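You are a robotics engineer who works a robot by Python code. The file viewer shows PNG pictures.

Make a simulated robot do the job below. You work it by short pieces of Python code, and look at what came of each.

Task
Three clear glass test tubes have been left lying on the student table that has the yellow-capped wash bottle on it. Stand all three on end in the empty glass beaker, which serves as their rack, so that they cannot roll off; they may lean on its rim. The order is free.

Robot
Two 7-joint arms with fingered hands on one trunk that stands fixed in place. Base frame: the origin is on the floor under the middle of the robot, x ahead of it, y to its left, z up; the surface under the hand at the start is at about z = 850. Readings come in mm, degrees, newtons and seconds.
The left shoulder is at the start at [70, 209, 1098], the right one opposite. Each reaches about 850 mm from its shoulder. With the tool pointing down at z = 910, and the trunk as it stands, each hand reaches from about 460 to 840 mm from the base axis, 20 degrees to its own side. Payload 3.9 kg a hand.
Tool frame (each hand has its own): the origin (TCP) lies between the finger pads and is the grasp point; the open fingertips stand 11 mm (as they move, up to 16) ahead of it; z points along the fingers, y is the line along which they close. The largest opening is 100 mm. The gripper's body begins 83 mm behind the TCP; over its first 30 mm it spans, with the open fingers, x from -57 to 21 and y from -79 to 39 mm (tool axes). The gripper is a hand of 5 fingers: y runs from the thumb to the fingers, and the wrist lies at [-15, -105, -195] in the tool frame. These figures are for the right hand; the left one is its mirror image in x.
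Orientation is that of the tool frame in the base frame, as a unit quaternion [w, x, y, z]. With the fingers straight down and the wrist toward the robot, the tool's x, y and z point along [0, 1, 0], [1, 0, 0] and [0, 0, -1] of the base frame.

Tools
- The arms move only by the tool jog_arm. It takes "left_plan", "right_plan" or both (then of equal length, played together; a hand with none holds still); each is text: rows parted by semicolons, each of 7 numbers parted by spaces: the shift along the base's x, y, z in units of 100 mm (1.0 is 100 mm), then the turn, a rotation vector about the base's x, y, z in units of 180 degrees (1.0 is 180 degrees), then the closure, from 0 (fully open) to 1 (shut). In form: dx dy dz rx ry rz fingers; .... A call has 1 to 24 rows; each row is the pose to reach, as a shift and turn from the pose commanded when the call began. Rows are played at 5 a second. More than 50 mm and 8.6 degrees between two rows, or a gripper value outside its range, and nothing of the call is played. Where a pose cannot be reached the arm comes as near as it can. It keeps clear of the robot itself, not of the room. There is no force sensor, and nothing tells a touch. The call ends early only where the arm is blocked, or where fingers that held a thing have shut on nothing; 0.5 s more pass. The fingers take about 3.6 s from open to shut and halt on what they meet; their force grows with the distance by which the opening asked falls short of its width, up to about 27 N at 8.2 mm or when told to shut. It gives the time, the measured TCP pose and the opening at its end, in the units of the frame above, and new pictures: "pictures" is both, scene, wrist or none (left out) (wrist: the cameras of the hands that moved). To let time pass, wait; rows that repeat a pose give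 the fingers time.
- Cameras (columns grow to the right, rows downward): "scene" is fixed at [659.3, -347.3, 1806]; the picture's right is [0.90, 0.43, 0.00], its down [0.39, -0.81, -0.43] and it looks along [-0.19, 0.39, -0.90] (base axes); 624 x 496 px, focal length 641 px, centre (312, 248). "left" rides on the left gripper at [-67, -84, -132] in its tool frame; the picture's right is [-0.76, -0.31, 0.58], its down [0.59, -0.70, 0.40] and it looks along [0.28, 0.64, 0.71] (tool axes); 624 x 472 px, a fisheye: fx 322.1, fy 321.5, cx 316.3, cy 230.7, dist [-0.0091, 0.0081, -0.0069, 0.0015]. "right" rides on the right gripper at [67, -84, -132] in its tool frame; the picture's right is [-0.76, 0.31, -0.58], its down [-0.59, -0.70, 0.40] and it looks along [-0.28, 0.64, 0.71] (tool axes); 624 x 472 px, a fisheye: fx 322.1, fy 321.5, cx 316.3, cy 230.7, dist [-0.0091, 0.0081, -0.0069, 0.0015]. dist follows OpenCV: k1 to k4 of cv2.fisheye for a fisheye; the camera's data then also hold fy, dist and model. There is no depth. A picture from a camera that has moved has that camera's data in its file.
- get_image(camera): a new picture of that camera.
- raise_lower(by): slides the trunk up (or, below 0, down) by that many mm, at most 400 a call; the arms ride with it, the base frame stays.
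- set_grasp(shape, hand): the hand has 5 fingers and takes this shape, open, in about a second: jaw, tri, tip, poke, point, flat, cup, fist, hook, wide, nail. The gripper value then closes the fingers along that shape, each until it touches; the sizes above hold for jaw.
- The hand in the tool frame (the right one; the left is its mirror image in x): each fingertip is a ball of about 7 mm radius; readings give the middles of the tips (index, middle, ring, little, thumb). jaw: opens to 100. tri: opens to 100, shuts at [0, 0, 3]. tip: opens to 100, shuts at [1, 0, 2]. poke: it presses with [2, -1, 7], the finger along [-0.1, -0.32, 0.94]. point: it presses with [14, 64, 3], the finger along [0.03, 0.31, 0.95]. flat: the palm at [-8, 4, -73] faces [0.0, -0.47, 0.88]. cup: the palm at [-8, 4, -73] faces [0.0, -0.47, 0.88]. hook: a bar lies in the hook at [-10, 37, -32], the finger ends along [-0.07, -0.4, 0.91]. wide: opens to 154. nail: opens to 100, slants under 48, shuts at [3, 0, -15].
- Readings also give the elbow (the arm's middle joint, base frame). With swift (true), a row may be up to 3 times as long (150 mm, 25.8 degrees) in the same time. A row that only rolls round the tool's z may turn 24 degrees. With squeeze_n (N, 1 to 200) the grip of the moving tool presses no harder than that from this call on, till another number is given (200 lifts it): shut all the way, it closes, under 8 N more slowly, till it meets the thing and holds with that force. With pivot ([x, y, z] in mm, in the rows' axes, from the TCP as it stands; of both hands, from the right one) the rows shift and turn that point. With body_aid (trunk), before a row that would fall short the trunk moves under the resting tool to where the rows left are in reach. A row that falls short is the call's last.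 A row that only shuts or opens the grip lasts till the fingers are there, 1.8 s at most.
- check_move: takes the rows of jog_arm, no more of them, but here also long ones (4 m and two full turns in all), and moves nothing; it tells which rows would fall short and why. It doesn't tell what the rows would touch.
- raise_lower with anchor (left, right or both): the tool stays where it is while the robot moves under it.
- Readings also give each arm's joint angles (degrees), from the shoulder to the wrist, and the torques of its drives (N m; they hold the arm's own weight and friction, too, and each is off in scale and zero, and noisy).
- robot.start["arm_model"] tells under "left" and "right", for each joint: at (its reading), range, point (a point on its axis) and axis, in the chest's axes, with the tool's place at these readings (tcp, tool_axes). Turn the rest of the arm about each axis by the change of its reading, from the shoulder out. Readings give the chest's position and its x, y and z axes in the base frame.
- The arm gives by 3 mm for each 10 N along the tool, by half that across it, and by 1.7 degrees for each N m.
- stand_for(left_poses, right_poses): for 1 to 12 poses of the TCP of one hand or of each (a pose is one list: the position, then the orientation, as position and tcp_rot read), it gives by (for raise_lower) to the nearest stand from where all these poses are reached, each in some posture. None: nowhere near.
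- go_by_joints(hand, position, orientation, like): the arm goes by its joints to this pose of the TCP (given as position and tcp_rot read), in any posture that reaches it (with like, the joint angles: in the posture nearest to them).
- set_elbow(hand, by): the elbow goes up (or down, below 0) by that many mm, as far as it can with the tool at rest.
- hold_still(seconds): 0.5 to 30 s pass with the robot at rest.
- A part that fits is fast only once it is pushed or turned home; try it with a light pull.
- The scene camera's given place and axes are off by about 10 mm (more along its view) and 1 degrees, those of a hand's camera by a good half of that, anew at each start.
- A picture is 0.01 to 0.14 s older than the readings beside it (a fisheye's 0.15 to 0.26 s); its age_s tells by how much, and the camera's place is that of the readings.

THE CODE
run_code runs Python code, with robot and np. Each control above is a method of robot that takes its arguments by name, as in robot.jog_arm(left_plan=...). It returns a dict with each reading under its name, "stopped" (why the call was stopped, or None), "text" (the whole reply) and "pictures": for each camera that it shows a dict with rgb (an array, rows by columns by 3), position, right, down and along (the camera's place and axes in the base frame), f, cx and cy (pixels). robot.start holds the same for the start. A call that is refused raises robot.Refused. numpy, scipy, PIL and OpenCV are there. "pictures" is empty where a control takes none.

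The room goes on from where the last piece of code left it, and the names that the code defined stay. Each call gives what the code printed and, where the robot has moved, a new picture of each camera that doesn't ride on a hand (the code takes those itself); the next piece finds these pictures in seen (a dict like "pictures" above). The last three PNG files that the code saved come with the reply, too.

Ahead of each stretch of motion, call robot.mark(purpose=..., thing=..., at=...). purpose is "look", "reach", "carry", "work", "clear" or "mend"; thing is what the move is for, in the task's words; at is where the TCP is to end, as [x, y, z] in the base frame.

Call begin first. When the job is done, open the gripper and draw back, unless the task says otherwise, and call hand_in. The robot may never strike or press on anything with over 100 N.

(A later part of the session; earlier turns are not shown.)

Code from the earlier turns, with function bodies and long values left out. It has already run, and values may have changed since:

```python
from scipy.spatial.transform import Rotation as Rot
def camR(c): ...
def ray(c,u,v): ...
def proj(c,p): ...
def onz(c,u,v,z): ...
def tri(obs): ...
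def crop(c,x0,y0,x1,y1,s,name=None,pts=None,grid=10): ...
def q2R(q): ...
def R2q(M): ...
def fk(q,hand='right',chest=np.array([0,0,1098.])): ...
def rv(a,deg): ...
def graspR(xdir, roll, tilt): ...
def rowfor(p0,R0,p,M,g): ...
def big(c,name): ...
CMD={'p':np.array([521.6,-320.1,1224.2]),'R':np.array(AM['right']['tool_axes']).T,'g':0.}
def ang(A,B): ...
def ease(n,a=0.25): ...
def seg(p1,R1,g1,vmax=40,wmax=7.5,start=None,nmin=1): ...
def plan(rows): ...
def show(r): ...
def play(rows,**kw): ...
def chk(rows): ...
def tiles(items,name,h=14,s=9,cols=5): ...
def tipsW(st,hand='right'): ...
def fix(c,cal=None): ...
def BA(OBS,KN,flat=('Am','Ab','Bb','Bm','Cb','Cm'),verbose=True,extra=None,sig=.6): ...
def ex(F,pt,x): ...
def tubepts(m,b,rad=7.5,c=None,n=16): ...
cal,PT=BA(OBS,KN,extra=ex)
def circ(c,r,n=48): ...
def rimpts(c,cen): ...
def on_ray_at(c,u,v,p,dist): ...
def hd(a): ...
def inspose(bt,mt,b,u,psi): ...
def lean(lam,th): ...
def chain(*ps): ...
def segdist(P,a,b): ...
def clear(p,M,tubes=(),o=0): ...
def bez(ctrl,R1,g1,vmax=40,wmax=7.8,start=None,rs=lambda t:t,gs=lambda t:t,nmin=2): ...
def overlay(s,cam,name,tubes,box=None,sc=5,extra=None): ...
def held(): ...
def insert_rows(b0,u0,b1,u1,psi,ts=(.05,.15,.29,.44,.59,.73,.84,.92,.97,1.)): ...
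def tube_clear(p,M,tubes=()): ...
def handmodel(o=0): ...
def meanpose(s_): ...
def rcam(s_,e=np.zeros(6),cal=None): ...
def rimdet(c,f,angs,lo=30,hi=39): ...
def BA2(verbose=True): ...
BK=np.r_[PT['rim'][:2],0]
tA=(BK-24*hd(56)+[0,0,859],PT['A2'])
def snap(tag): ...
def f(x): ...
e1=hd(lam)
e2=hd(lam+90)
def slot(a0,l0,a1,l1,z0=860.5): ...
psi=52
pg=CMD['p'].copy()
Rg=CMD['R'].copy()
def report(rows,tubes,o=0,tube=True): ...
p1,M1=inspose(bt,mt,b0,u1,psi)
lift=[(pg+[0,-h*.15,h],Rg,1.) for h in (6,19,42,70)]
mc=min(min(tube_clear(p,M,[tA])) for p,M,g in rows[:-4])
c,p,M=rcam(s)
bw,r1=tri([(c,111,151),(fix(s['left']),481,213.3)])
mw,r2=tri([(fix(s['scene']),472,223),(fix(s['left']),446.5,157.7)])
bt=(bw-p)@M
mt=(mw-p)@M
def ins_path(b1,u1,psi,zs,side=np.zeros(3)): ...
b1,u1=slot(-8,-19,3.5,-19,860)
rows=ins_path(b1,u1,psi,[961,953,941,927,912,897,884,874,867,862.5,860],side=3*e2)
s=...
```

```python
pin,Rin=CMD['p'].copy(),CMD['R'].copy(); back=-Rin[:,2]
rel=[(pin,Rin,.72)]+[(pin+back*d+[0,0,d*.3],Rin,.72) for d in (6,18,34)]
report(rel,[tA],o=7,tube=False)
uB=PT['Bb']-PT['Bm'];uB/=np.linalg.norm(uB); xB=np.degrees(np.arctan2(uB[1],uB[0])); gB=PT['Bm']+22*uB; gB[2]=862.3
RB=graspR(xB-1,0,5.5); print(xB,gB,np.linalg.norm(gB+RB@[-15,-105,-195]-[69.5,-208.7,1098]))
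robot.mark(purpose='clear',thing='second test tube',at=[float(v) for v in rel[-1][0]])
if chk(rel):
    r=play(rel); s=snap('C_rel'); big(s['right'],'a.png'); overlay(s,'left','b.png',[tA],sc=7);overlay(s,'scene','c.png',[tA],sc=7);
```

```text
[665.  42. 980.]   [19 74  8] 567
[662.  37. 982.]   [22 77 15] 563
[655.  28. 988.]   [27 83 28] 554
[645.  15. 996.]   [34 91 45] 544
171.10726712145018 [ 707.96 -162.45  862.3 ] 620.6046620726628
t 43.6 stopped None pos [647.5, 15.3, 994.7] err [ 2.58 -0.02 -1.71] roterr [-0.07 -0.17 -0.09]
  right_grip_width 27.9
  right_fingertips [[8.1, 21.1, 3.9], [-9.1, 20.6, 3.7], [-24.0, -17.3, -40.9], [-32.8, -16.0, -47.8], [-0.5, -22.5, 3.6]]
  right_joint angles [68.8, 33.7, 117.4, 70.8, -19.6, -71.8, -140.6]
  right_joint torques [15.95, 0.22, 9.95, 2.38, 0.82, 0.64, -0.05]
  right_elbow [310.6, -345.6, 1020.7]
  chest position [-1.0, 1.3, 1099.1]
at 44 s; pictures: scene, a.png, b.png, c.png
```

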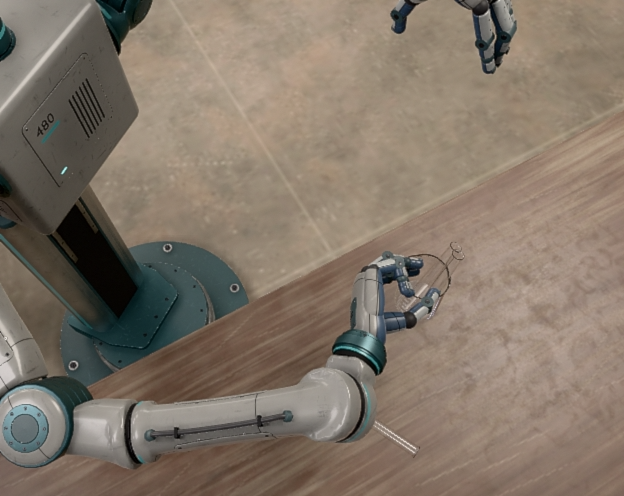

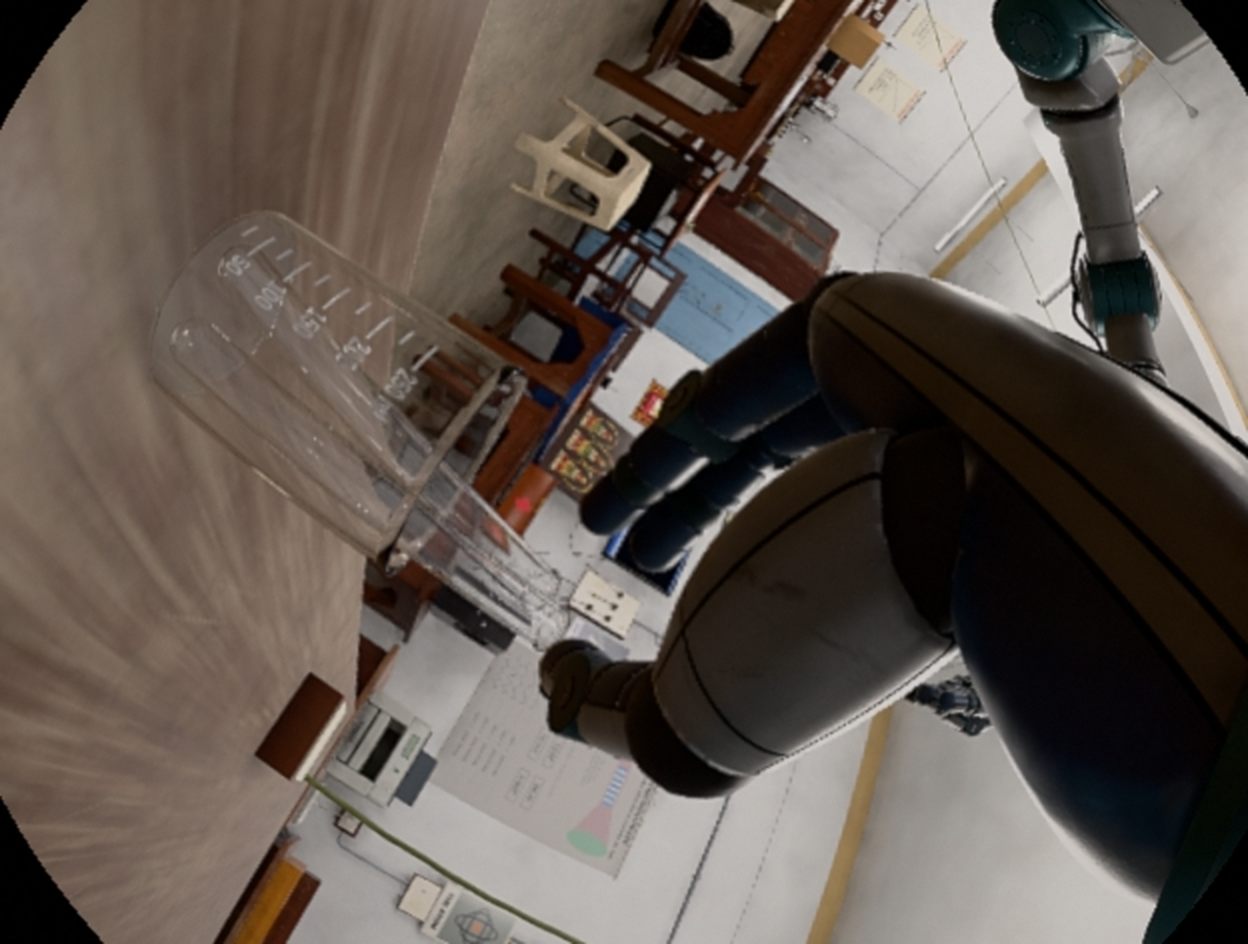

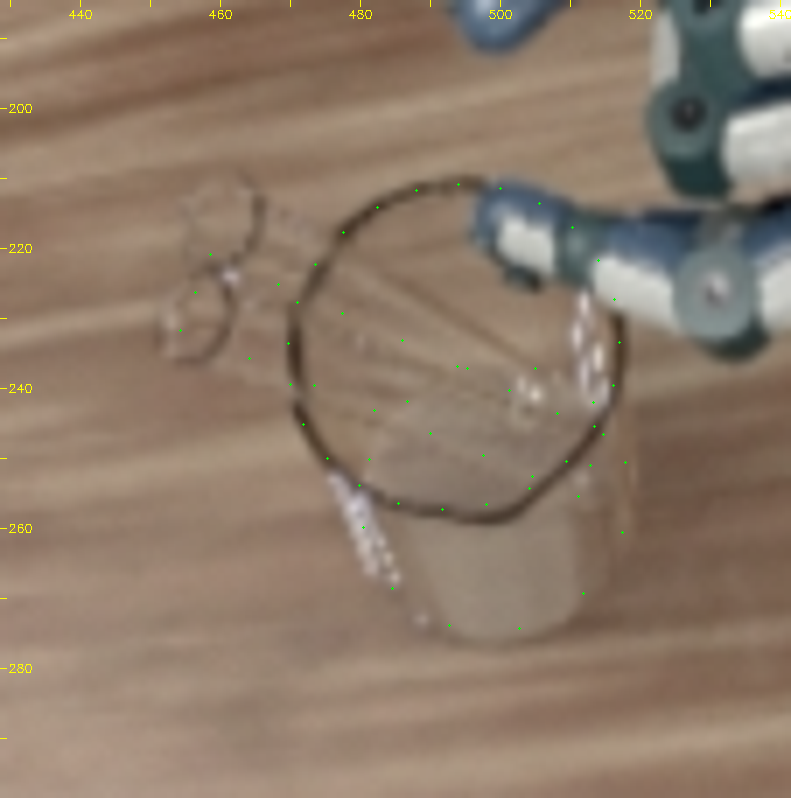

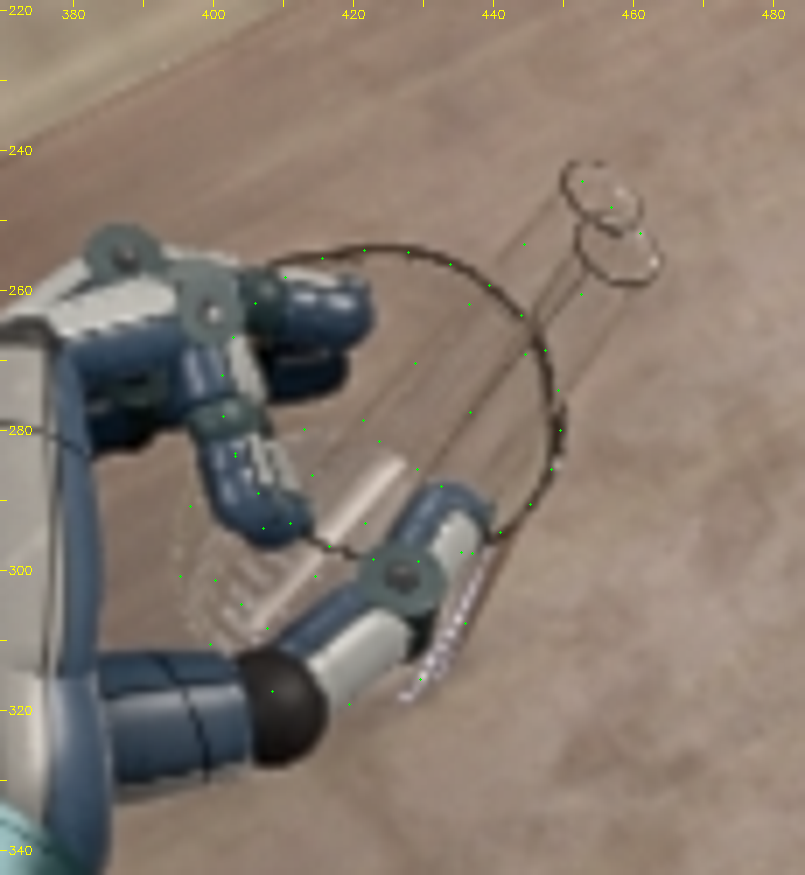

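```python
c,p,M=rcam(s)
mA,r1=tri([(fix(s['scene']),455.4,246.5),(fix(s['left']),456.5,229.5)]);mC,r2=tri([(fix(s['scene']),457.8,254.3),(fix(s['left']),460.3,216.3)])
bA=onz(c,121,135.5,859.5);bC=onz(c,98,171.5,859.5)
for n,q in (('mA',mA),('mC',mC),('bA',bA),('bC',bC),('bC left',onz(fix(s['left']),504,241.5,859.5))): print(n,q,(q-BK)@e1,(q-BK)@e2)
tA=(tA[0],mA);tC=(bC,mC)
sweep=bez([CMD['p']+[-5,-50,10],gB+[-10,15,120],gB+[0,0,26]],RB,.67)
report(sweep,[tA,tC],o=9,tube=False)
if chk(sweep+[(gB,RB,.7)]):
    robot.mark(purpose='reach',thing='last test tube',at=[float(v) for v in gB])
    r=play(sweep); s=snap('B_pre'); big(s['right'],'a.png')
    c,p,M=rcam(s); tp=p+np.array(r['right_fingertips'])@M.T
    crop(s['right'],40,120,400,400,4,'b.png',pts=proj(c,np.vstack([tubepts(PT['Bm'],PT['Bb'],7.5,c),PT['Bb']-7.5*uB,tp])))
    overlay(s,'scene','c.png',[tA,tC],sc=8)
```

```text
mA [669.13  86.63 984.15] 44.73510354390263 3.6486797136039377
mC [675.69  72.29 992.31] 36.51619953091347 -9.806305948272872
bA [632.14  29.44 859.5 ] -23.360672941862234 2.336938102112921
bC [656.91  28.66 859.5 ] -10.161531058095205 -18.63575536976989
bC left [655.99  27.5  859.5 ] -11.63682090661209 -18.517792914443802
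[645.  10. 997.]   [36 96 51 46] 538
[645.  -1. 998.]   [ 38 105  59  54] 531
[648. -16. 998.]   [ 41 117  70  63] 526
[652. -33. 997.]   [ 47 128  82  73] 524
[657. -51. 993.]   [ 55 129  94  85] 526
[664. -69. 988.]   [ 66 125 107  97] 531
[671. -87. 981.]   [ 76 117 118 108] 539
[ 678. -104.  972.]   [ 87 108 128 120] 549
[ 686. -120.  961.]   [ 98  97 138 129] 561
[ 692. -134.  948.]   [107  84 147 138] 574
[ 699. -146.  932.]   [116  69 152 145] 588
[ 704. -155.  914.]   [124  51 155 148] 602
[ 707. -161.  898.]   [130  36 156 148] 613
[ 708. -162.  888.]   [132  26 155 148] 619
t 47.0 stopped None pos [708.2, -164.7, 888.4] err [ 0.24 -2.25  0.1 ] roterr [ 0.03  0.09 -0.1 ]
  right_grip_width 32.2
  right_fingertips [[8.2, 23.2, 4.1], [-9.1, 23.8, 3.8], [-24.0, -17.3, -40.9], [-32.8, -16.0, -47.8], [-0.2, -24.5, 3.2]]
  right_joint angles [91.1, 20.5, 82.2, 28.3, -22.5, -87.0, -55.0]
  right_joint torques [18.05, -0.68, 6.69, -1.83, 0.47, 0.45, -0.16]
  right_elbow [351.5, -283.0, 1096.7]
  chest position [0.4, -0.2, 1094.1]
at 47 s; pictures: scene, a.png, b.png, c.png
```

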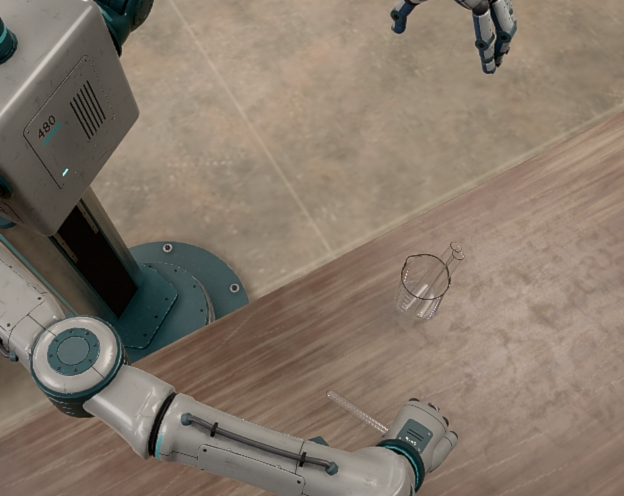

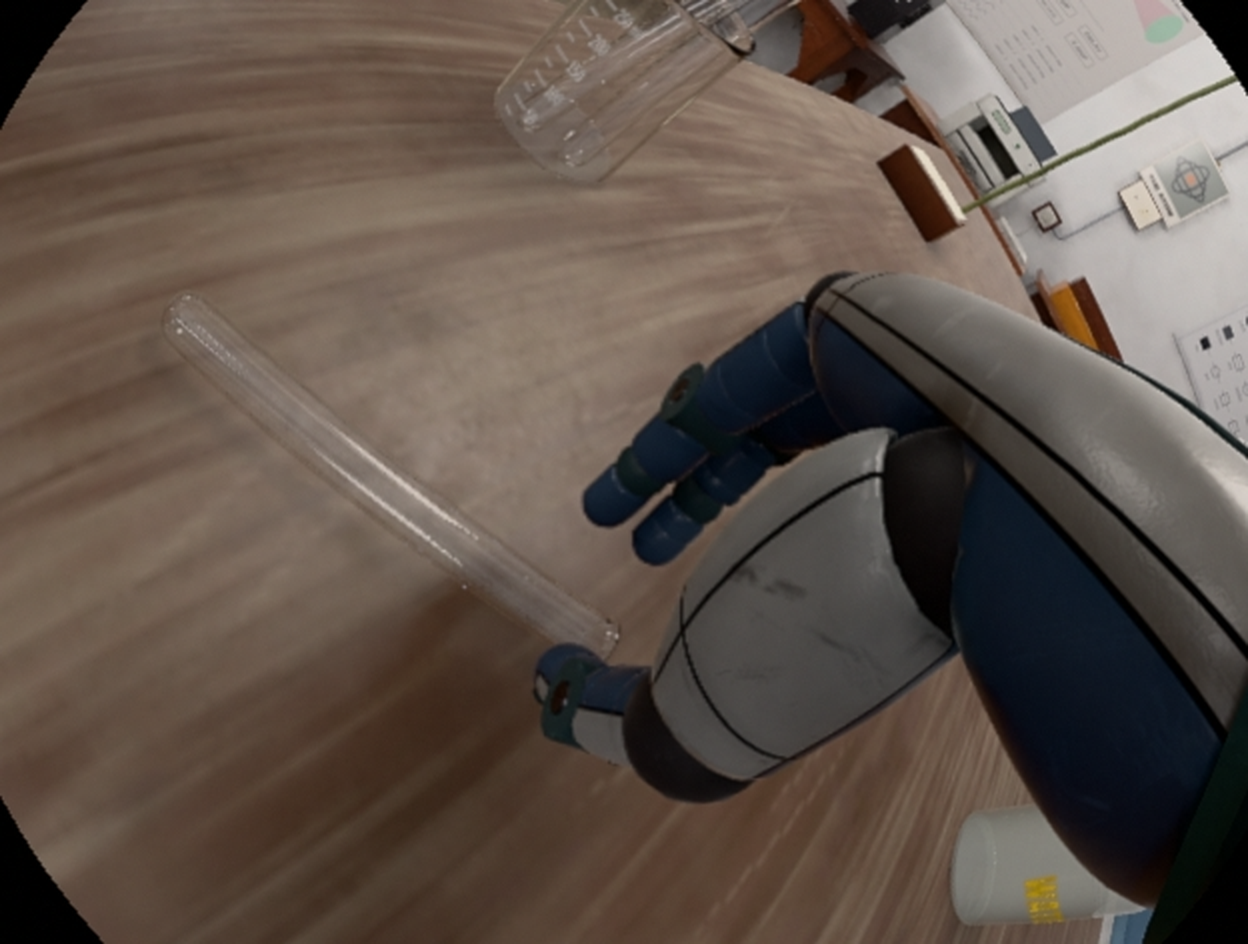

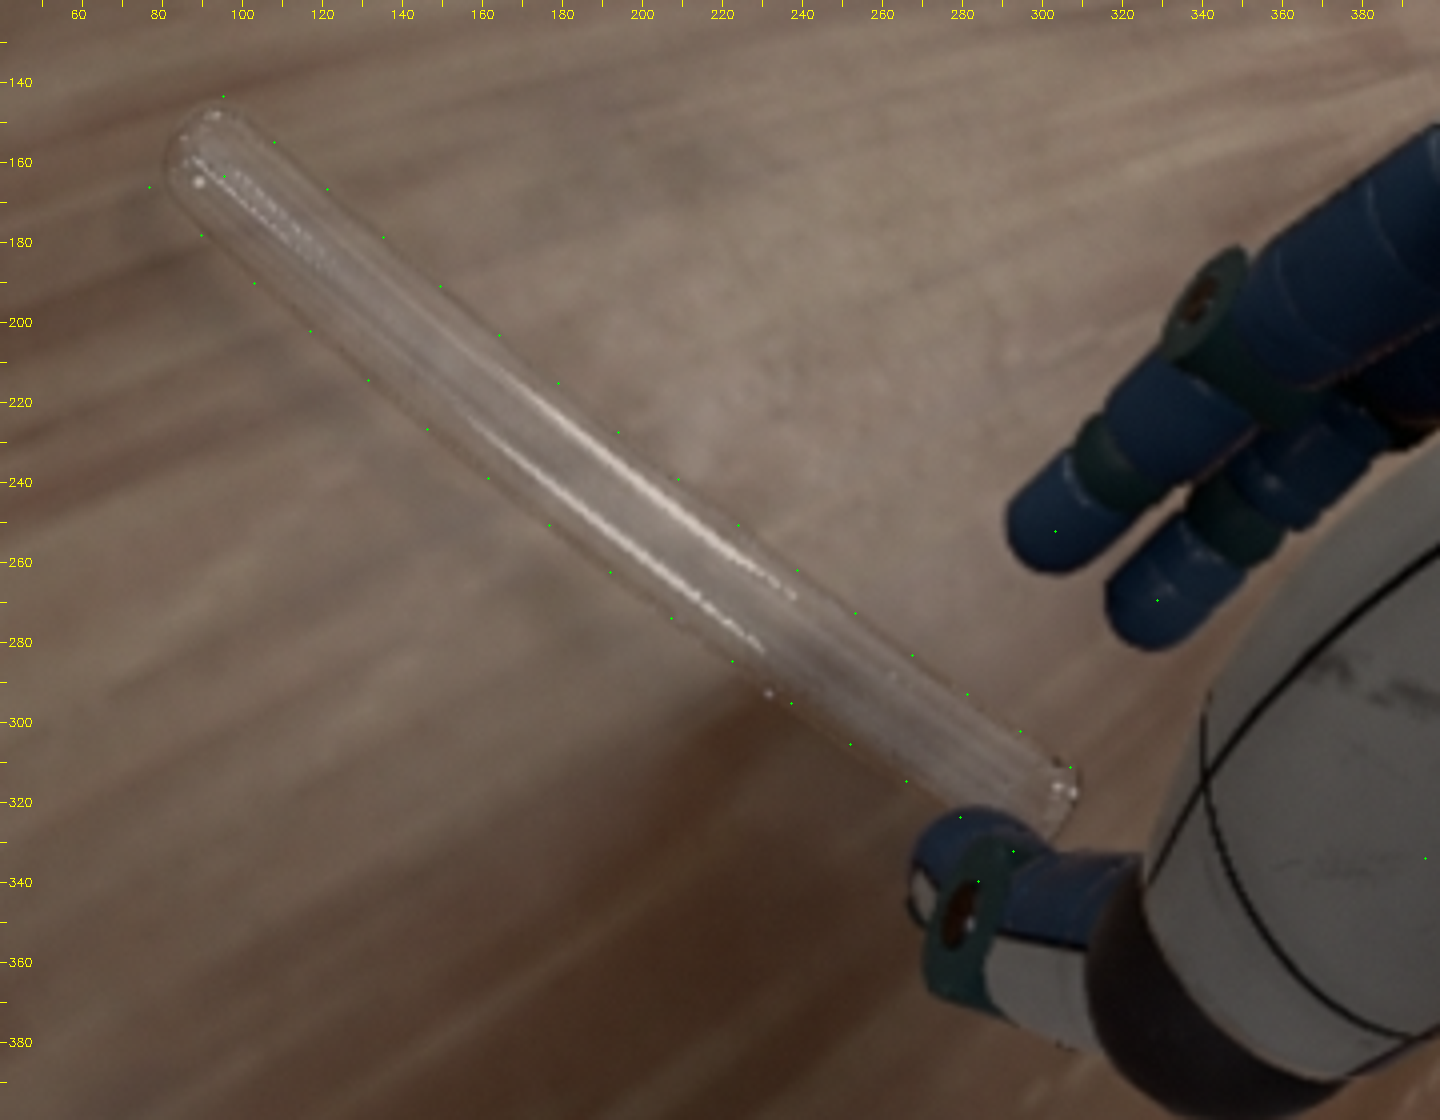

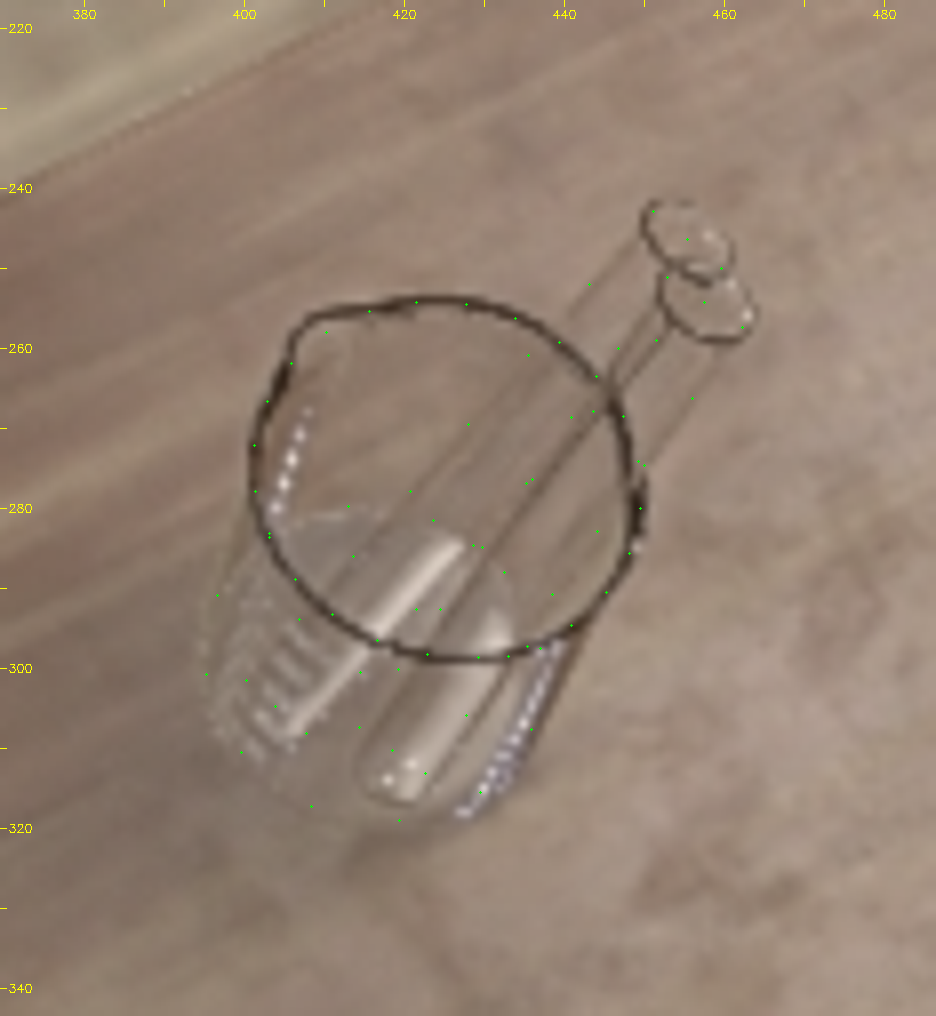

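```python
print(p-CMD['p'])
g3=gB+[0,1.5,-.2]
rows=seg(g3,RB,.71,vmax=8)+[(g3,RB,1.)]
r=play(rows,squeeze_n=10); s=snap('B_grip'); big(s['right'],'a.png')
c,p,M=rcam(s); tp=p+np.array(r['right_fingertips'])@M.T; print(tp)
crop(s['right'],80,80,400,380,4,'b.png',pts=proj(c,np.vstack([PT['Bb']-7.5*uB,tp])));
```

```text
[ 0.68 -1.91  0.15]
t 49.6 stopped None pos [708.7, -161.4, 861.8] err [ 0.74 -0.45 -0.3 ] roterr [ 0.01 -0.02  0.01]
  right_grip_width 14.8
  right_fingertips [[7.7, 12.9, 3.1], [-9.7, 12.4, 3.3], [-23.4, -17.9, -44.6], [-32.4, -18.6, -54.8], [0.8, -13.9, 1.2]]
  right_joint angles [88.9, 20.3, 81.5, 28.6, -22.9, -84.0, -57.5]
  right_joint torques [18.08, -0.01, 6.5, -1.65, 0.43, 0.51, -0.15]
  right_elbow [350.7, -283.5, 1080.8]
  chest position [0.7, -0.0, 1094.0]
[[ 703.53 -147.11  858.41]
 [ 720.53 -150.58  859.88]
 [ 724.24 -182.01  908.85]
 [ 731.98 -184.08  919.86]
 [ 705.52 -174.66  860.94]]
at 50 s; pictures: scene, a.png, b.png
```

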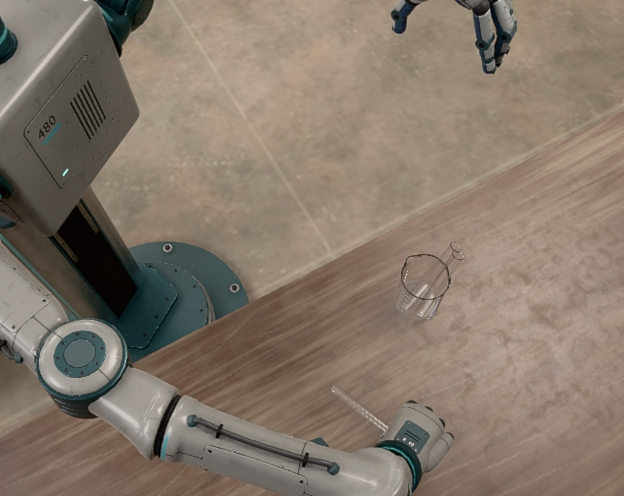

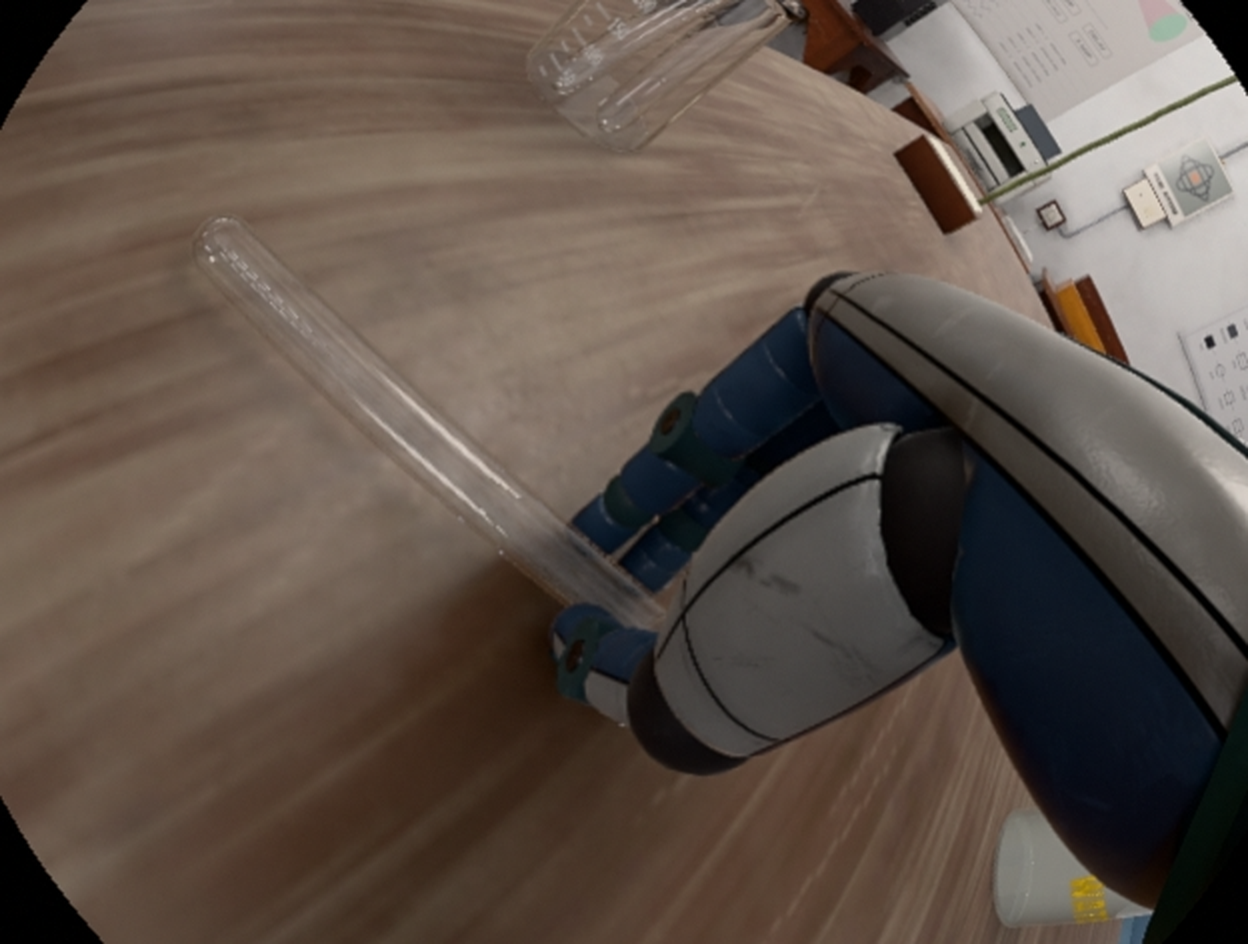

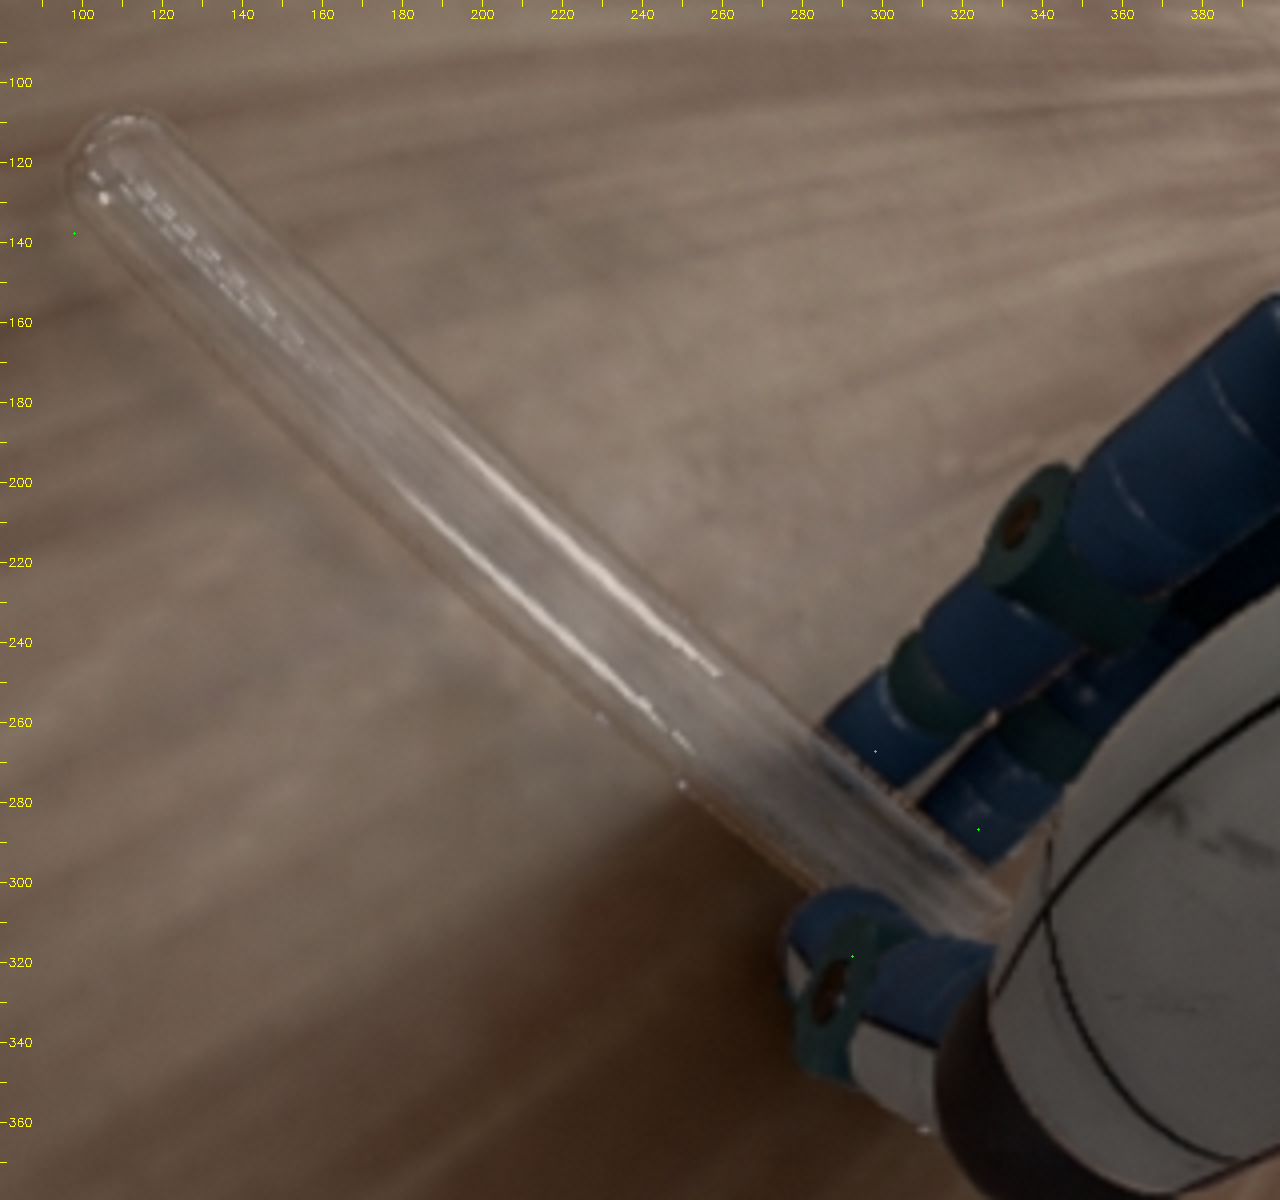

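```python
bw=onz(c,110.3,122.5,857.8); bt=(bw-p)@M; u=bt-[0,-.5,3.5];u/=np.linalg.norm(u); mt=bt-142.5*u; print(bt,mt)
tA=(BK-24.5*e1+1*e2+[0,0,859.5],mA)
for psi in (20,35,50):
    for sl in [(-7,19.5,4,19.5),(-8,19.5,8,19.5),(-7,19.5,2,17)]:
        b,uu=slot(*sl); p_,M_=inspose(bt,mt,b,uu,psi)
        cl=clear(p_,M_,[tA,tC],o=7); print(psi,sl,p_.round(0),[float(v) for v in tube_clear(p_,M_,[tA,tC])],{k:cl[k] for k in('index','thumb','palm','cam')},round(ang(M_,CMD['R'])))
psi=42; b1,u1=slot(-7.5,19.5,5,19.5,860); b0=b1+u1*(966-b1[2])/u1[2]-5*e2-5*e1; p1,M1=inspose(bt,mt,b0,u1,psi)
pg=CMD['p'].copy();Rg=CMD['R'].copy()
lift=[(pg+[-h*.1,0,h],Rg,1.) for h in (5,15,30)]
rows=lift+bez([lift[-1][0]+[-15,10,150],p1+[-5,-80,40],p1],M1,1.,start=lift[-1],wmax=8)
print(len(rows));report(rows,[tA,tC]); print(chk(rows+[(*inspose(bt,mt,b1,u1,psi),1.)]))
```

```text
[122.08   5.83  -7.29] [-19.68  -1.52   5.24]
20 (-7, 19.5, 4, 19.5) [633.  65. 982.] [4.3, 2.6, 20.6] {'index': [20, 105, 20, 32], 'thumb': [31, 114, 26, 22], 'palm': [45, 107, 77, 88], 'cam': [124, 55, 141, 158]} 90
20 (-8, 19.5, 8, 19.5) [636.  70. 981.] [3.9, 2.5, 19.3] {'index': [19, 106, 18, 32], 'thumb': [32, 118, 20, 16], 'palm': [44, 109, 75, 85], 'cam': [121, 65, 142, 158]} 88
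20 (-7, 19.5, 2, 17) [634.  61. 982.] [4.3, 1.4, 19.2] {'index': [21, 106, 18, 29], 'thumb': [30, 113, 28, 23], 'palm': [44, 109, 76, 86], 'cam': [126, 51, 141, 157]} 89
35 (-7, 19.5, 4, 19.5) [633.  64. 982.] [4.3, 2.6, 20.6] {'index': [21, 107, 24, 36], 'thumb': [29, 115, 22, 16], 'palm': [43, 109, 78, 87], 'cam': [119, 54, 136, 148]} 94
35 (-8, 19.5, 8, 19.5) [636.  70. 981.] [3.9, 2.5, 19.3] {'index': [20, 108, 22, 35], 'thumb': [30, 119, 16, 11], 'palm': [41, 111, 75, 83], 'cam': [116, 64, 138, 148]} 92
35 (-7, 19.5, 2, 17) [634.  60. 982.] [4.3, 1.4, 19.2] {'index': [21, 107, 23, 33], 'thumb': [28, 113, 24, 18], 'palm': [42, 110, 77, 86], 'cam': [121, 49, 136, 148]} 94
50 (-7, 19.5, 4, 19.5) [634.  64. 982.] [4.3, 2.6, 20.6] {'index': [22, 108, 28, 39], 'thumb': [28, 114, 17, 11], 'palm': [40, 111, 77, 84], 'cam': [114, 52, 133, 139]} 100
50 (-8, 19.5, 8, 19.5) [637.  69. 981.] [3.9, 2.5, 19.3] {'index': [21, 111, 26, 37], 'thumb': [29, 119, 11, 6], 'palm': [38, 114, 74, 80], 'cam': [112, 61, 134, 139]} 98
50 (-7, 19.5, 2, 17) [635.  59. 983.] [4.3, 1.4, 19.2] {'index': [22, 108, 27, 37], 'thumb': [27, 112, 20, 13], 'palm': [39, 107, 77, 84], 'cam': [116, 46, 133, 138]} 100
17
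[ 707. -161.  867.] [ 588. -134.  863.] [148.3, 152.8, 159.1] [133   5 154 146] 620
[ 706. -161.  877.] [ 587. -134.  873.] [148.5, 153.6, 159.8] [133  15 155 148] 618
[ 705. -161.  892.] [ 586. -134.  888.] [148.9, 155.7, 161.9] [133  30 159 152] 616
[ 703. -159.  907.] [ 584. -136.  897.] [150.4, 159.5, 165.3] [132  45 162 155] 608
[ 700. -154.  934.] [ 580. -137.  914.] [150.1, 164.9, 170.2] [129  71 165 157] 593
[ 694. -144.  966.] [ 577. -133.  932.] [144.6, 169.1, 173.0] [126 103 167 157] 576
[ 688. -130.  994.] [ 575. -126.  948.] [136.4, 170.2, 170.8] [126 131 166 152] 559
[ 681. -113. 1020.] [ 574. -114.  961.] [127.7, 167.0, 164.2] [124 156 161 145] 543
[ 674.  -93. 1042.] [575. -99. 971.] [118.1, 159.8, 153.8] [124 178 153 139] 529
[ 667.  -71. 1061.] [577. -81. 979.] [106.8, 149.0, 140.2] [124 196 144 128] 517
[ 661.  -48. 1076.] [582. -61. 984.] [92.7, 134.8, 124.9] [126 211 134 118] 507
[ 655.  -24. 1087.] [588. -40. 986.] [75.1, 117.0, 108.6] [130 220 123 108] 499
[ 650.    0. 1094.] [596. -16. 986.] [55.9, 96.1, 90.5] [134 211 113 100] 494
[ 646.   24. 1097.] [607.   7. 983.] [37.7, 72.8, 70.3] [138 199 104  93] 493
[ 644.   47. 1096.] [619.  31. 977.] [25.5, 47.4, 47.8] [135 184  95  87] 497
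[ 644.   63. 1091.] [630.  49. 970.] [23.6, 26.3, 28.9] [129 170  87  81] 502
[ 644.   72. 1088.] [637.  58. 966.] [21.1, 14.6, 19.7] [124 162  83  78] 507
True
at 50 s; pictures: scene
```

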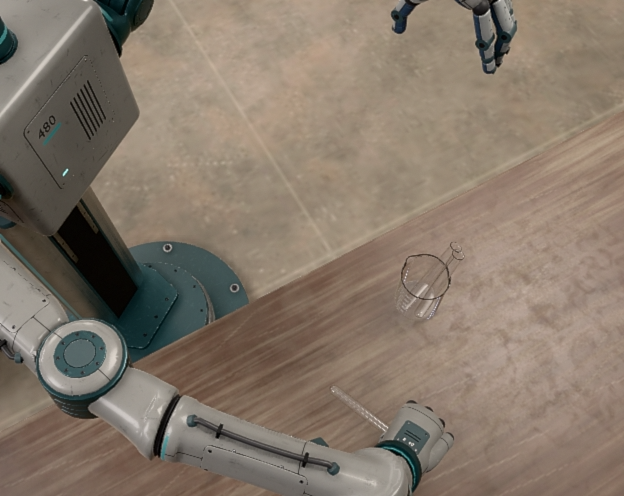

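```python
psi=30; b0=b1+u1*(967-b1[2])/u1[2]-3*e2-8*e1; p1,M1=inspose(bt,mt,b0,u1,psi)
rows=lift+bez([lift[-1][0]+[-15,10,150],p1+[-5,-80,40],p1],M1,1.,start=lift[-1],wmax=8,vmax=34)
mc=min(min(tube_clear(p,M,[tA,tC])) for p,M,g in rows); print(len(rows),mc)
if mc>15 and chk(rows+[(*inspose(bt,mt,b1,u1,psi),1.)]):
    robot.mark(purpose='carry',thing='last test tube, to the beaker',at=[634,66,982])
    r=play(rows); s=snap('B_over'); c,p,M=rcam(s)
    crop(s['right'],30,10,230,230,6,'a.png',pts=proj(c,np.vstack([circ(PT['rim'],34.3,24),held()[0]])))
    overlay(s,'left','b.png',[held(),tA,tC],sc=7);overlay(s,'scene','c.png',[held(),tA,tC],sc=7);
```

```text
17 18.1
t 53.5 stopped None pos [639.6, 71.9, 1087.5] err [-1.15  0.83 -0.95] roterr [-0.24  0.09 -0.08]
  right_grip_width 10.9
  right_fingertips [[8.5, 11.3, 3.1], [-9.7, 12.4, 3.3], [-23.3, -19.7, -54.6], [-31.5, -17.1, -62.5], [-0.6, -15.6, 3.6]]
  right_joint angles [78.7, 38.5, 108.4, 95.5, -57.3, -25.5, -120.9]
  right_joint torques [14.09, -0.4, 11.5, 0.24, -0.04, 1.13, -0.08]
  right_elbow [312.1, -363.2, 1058.0]
  chest position [-1.2, 0.6, 1096.0]
at 53 s; pictures: scene, a.png, b.png, c.png
```

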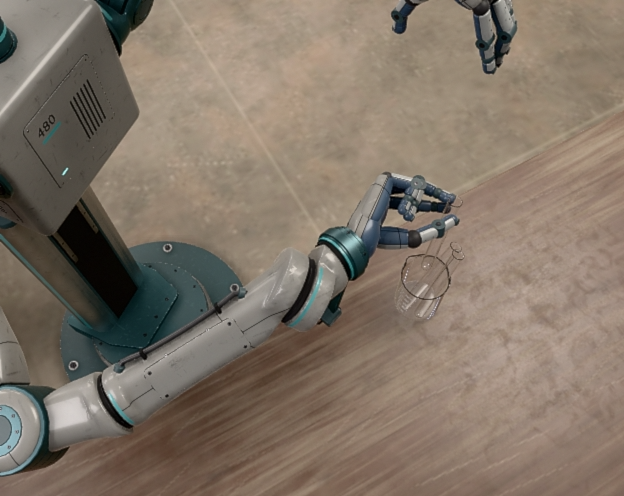

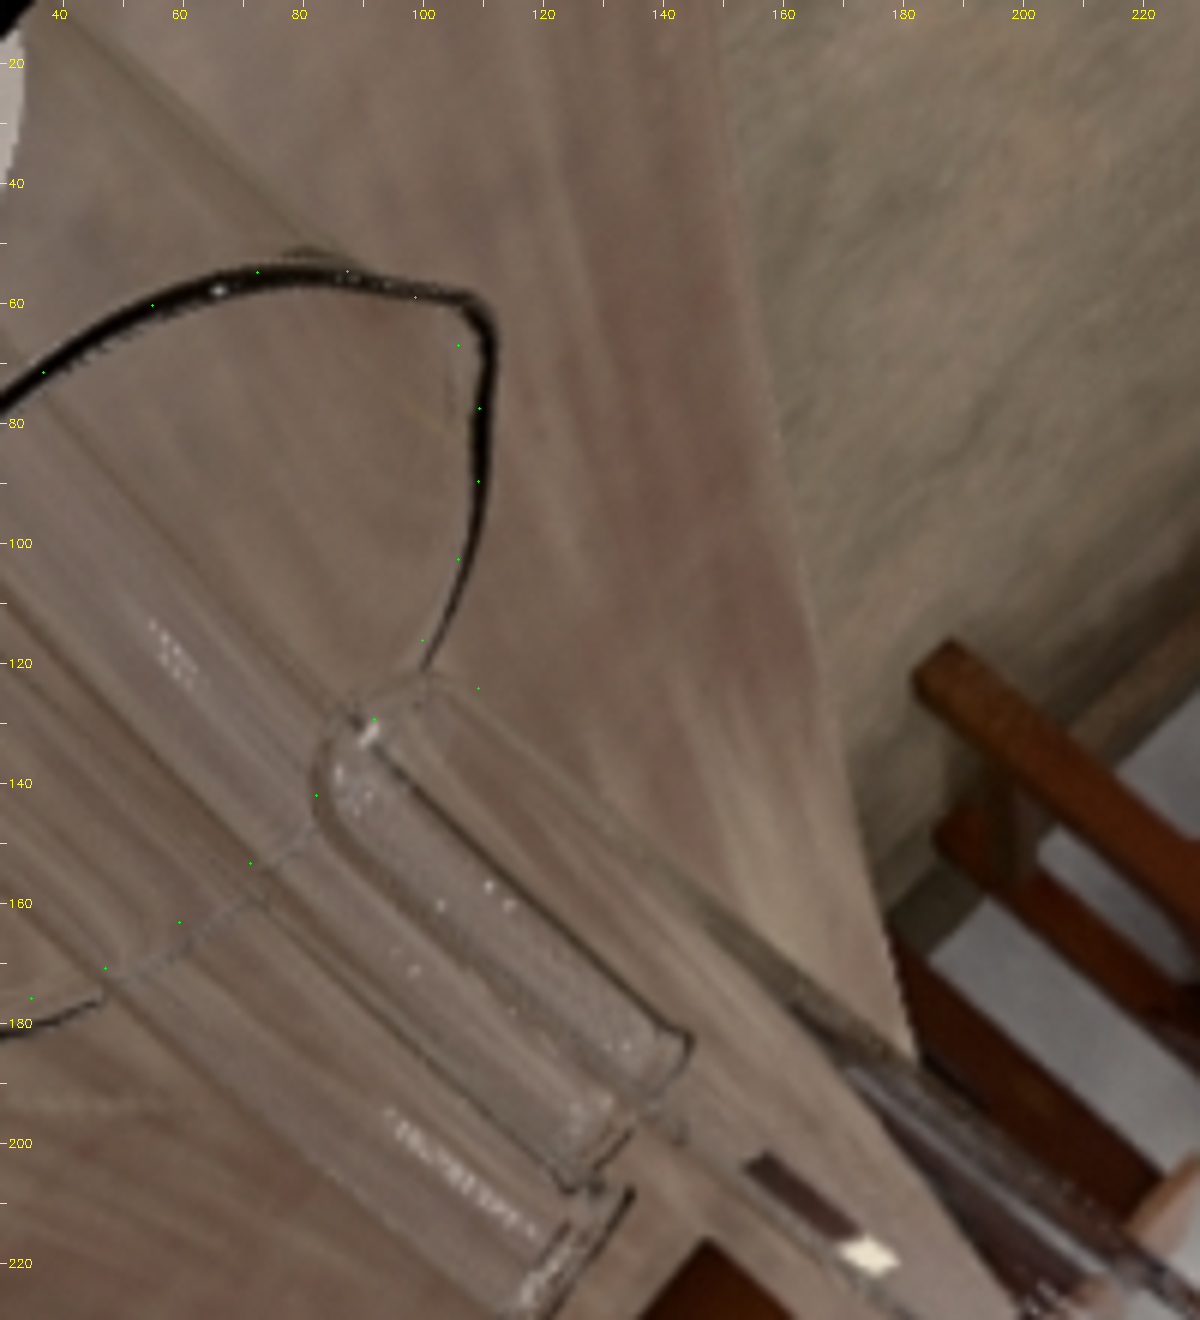

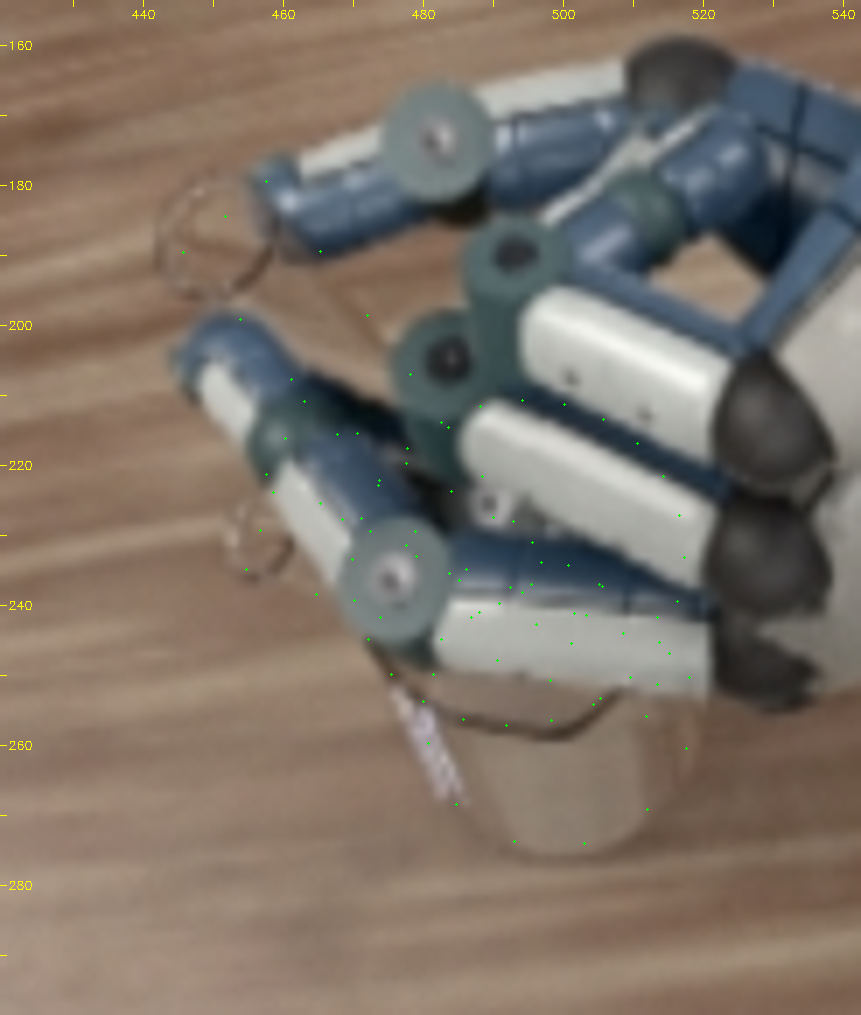

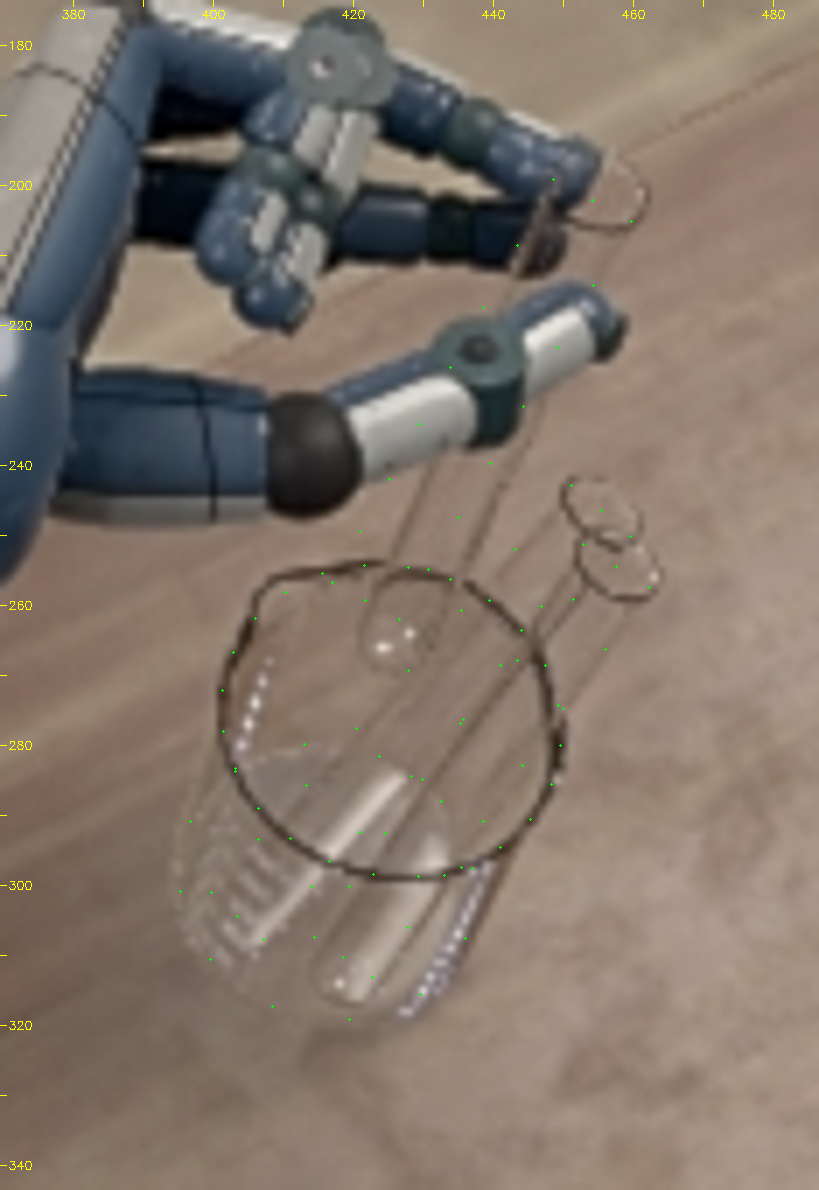

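```python
bw,r1=tri([(c,98.3,138.8),(fix(s['scene']),426,264.8)]);mw,r2=tri([(fix(s['scene']),455.3,200.8),(fix(s['left']),450.3,187.5)])
print(bw,r1,mw,r2,np.linalg.norm(bw-mw),held(),(bw-p)@M,(mw-p)@M)
mA2,r3=tri([(c,134,195.5),(fix(s['scene']),455.4,246.5),(fix(s['left']),456.5,229.5)]);print(mA2,r3,mA)
bt=(bw-p)@M; mt=(mw-p)@M
b1,u1=slot(-7.5,20,5,20.3,860)
rows=ins_path(b1,u1,psi,[962,954,942,928,912,897,884,874,867,862.5,860],side=-2*e2-3*e1)
report(rows,[tA,tC],o=0); print(clear(*rows[-1][:2],[tA,tC],7))
if max(r1+r2)<2.5 and abs(np.linalg.norm(bw-mw)-142.5)<4 and chk(rows):
    r=play(rows); s=snap('B_in'); overlay(s,'scene','a.png',[held(),tA,tC],sc=7); overlay(s,'left','b.png',[held(),tA,tC],sc=7);overlay(s,'right','c.png',[held()],box=(10,20,400,400),sc=3);
```

```text
[641.4   52.38 967.75] [1.0, 1.0] [ 645.88   77.81 1106.22] [0.6, 0.6] 140.85387935317974 (array([633.81,  57.24, 967.  ]), array([ 645.68,   74.83, 1107.91])) [121.79  -3.15  -2.95] [-18.68  -0.07   7.04]
[669.5   86.41 984.88] [1.1, 0.4, 0.9] [669.13  86.63 984.15]
[ 639.   74. 1083.] [638.  57. 962.] [19.6, 12.6, 18.0] [120 157  79  76] 464
[ 636.   77. 1075.] [634.  61. 954.] [9.9, 11.3, 21.0] [113 148  73  71] 461
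[ 636.   74. 1063.] [633.  60. 942.] [6.3, 8.1, 20.6] [102 135  63  61] 461
[ 637.   73. 1049.] [632.  60. 928.] [5.0, 5.1, 20.8] [ 88 120  51  49] 462
[ 635.   72. 1033.] [631.  59. 912.] [4.1, 3.5, 21.1] [ 72 104  39  37] 461
[ 634.   70. 1018.] [629.  57. 897.] [4.1, 3.2, 21.1] [57 89 31 27] 461
[ 633.   68. 1005.] [628.  56. 884.] [4.1, 3.2, 21.1] [44 76 27 23] 461
[632.  67. 995.] [628.  54. 874.] [4.1, 3.2, 21.1] [34 66 24 21] 461
[632.  66. 988.] [627.  53. 867.] [4.0, 3.2, 21.1] [27 59 23 20] 462
[631.  66. 984.] [627.  53. 862.] [3.8, 3.2, 21.1] [23 54 21 20] 462
[631.  65. 981.] [626.  52. 860.] [3.6, 3.2, 21.1] [20 52 20 19] 462
{'index': [21, 109, 26, 37], 'middle': [39, 129, 29, 38], 'ring': [56, 149, 58, 59], 'little': [69, 159, 71, 70], 'thumb': [27, 114, 22, 19], 'palm': [47, 111, 81, 90], 'cam': [121, 52, 137, 152]}
t 56.2 stopped None pos [631.8, 66.2, 980.3] err [ 0.8   0.85 -0.79] roterr [ 0.02 -0.3   0.26]
  right_grip_width 11.1
  right_fingertips [[7.8, 12.0, 2.9], [-9.7, 12.4, 3.3], [-23.3, -19.7, -54.6], [-31.5, -17.1, -62.5], [-0.2, -15.7, 3.4]]
  right_joint angles [58.2, 37.9, 116.5, 96.1, -53.7, -23.6, -138.3]
  right_joint torques [12.95, -0.15, 9.68, 1.72, -0.04, 0.64, 0.01]
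  right_elbow [283.1, -365.2, 979.2]
  chest position [-0.8, -0.7, 1096.4]
at 56 s; pictures: scene, a.png, b.png, c.png
```

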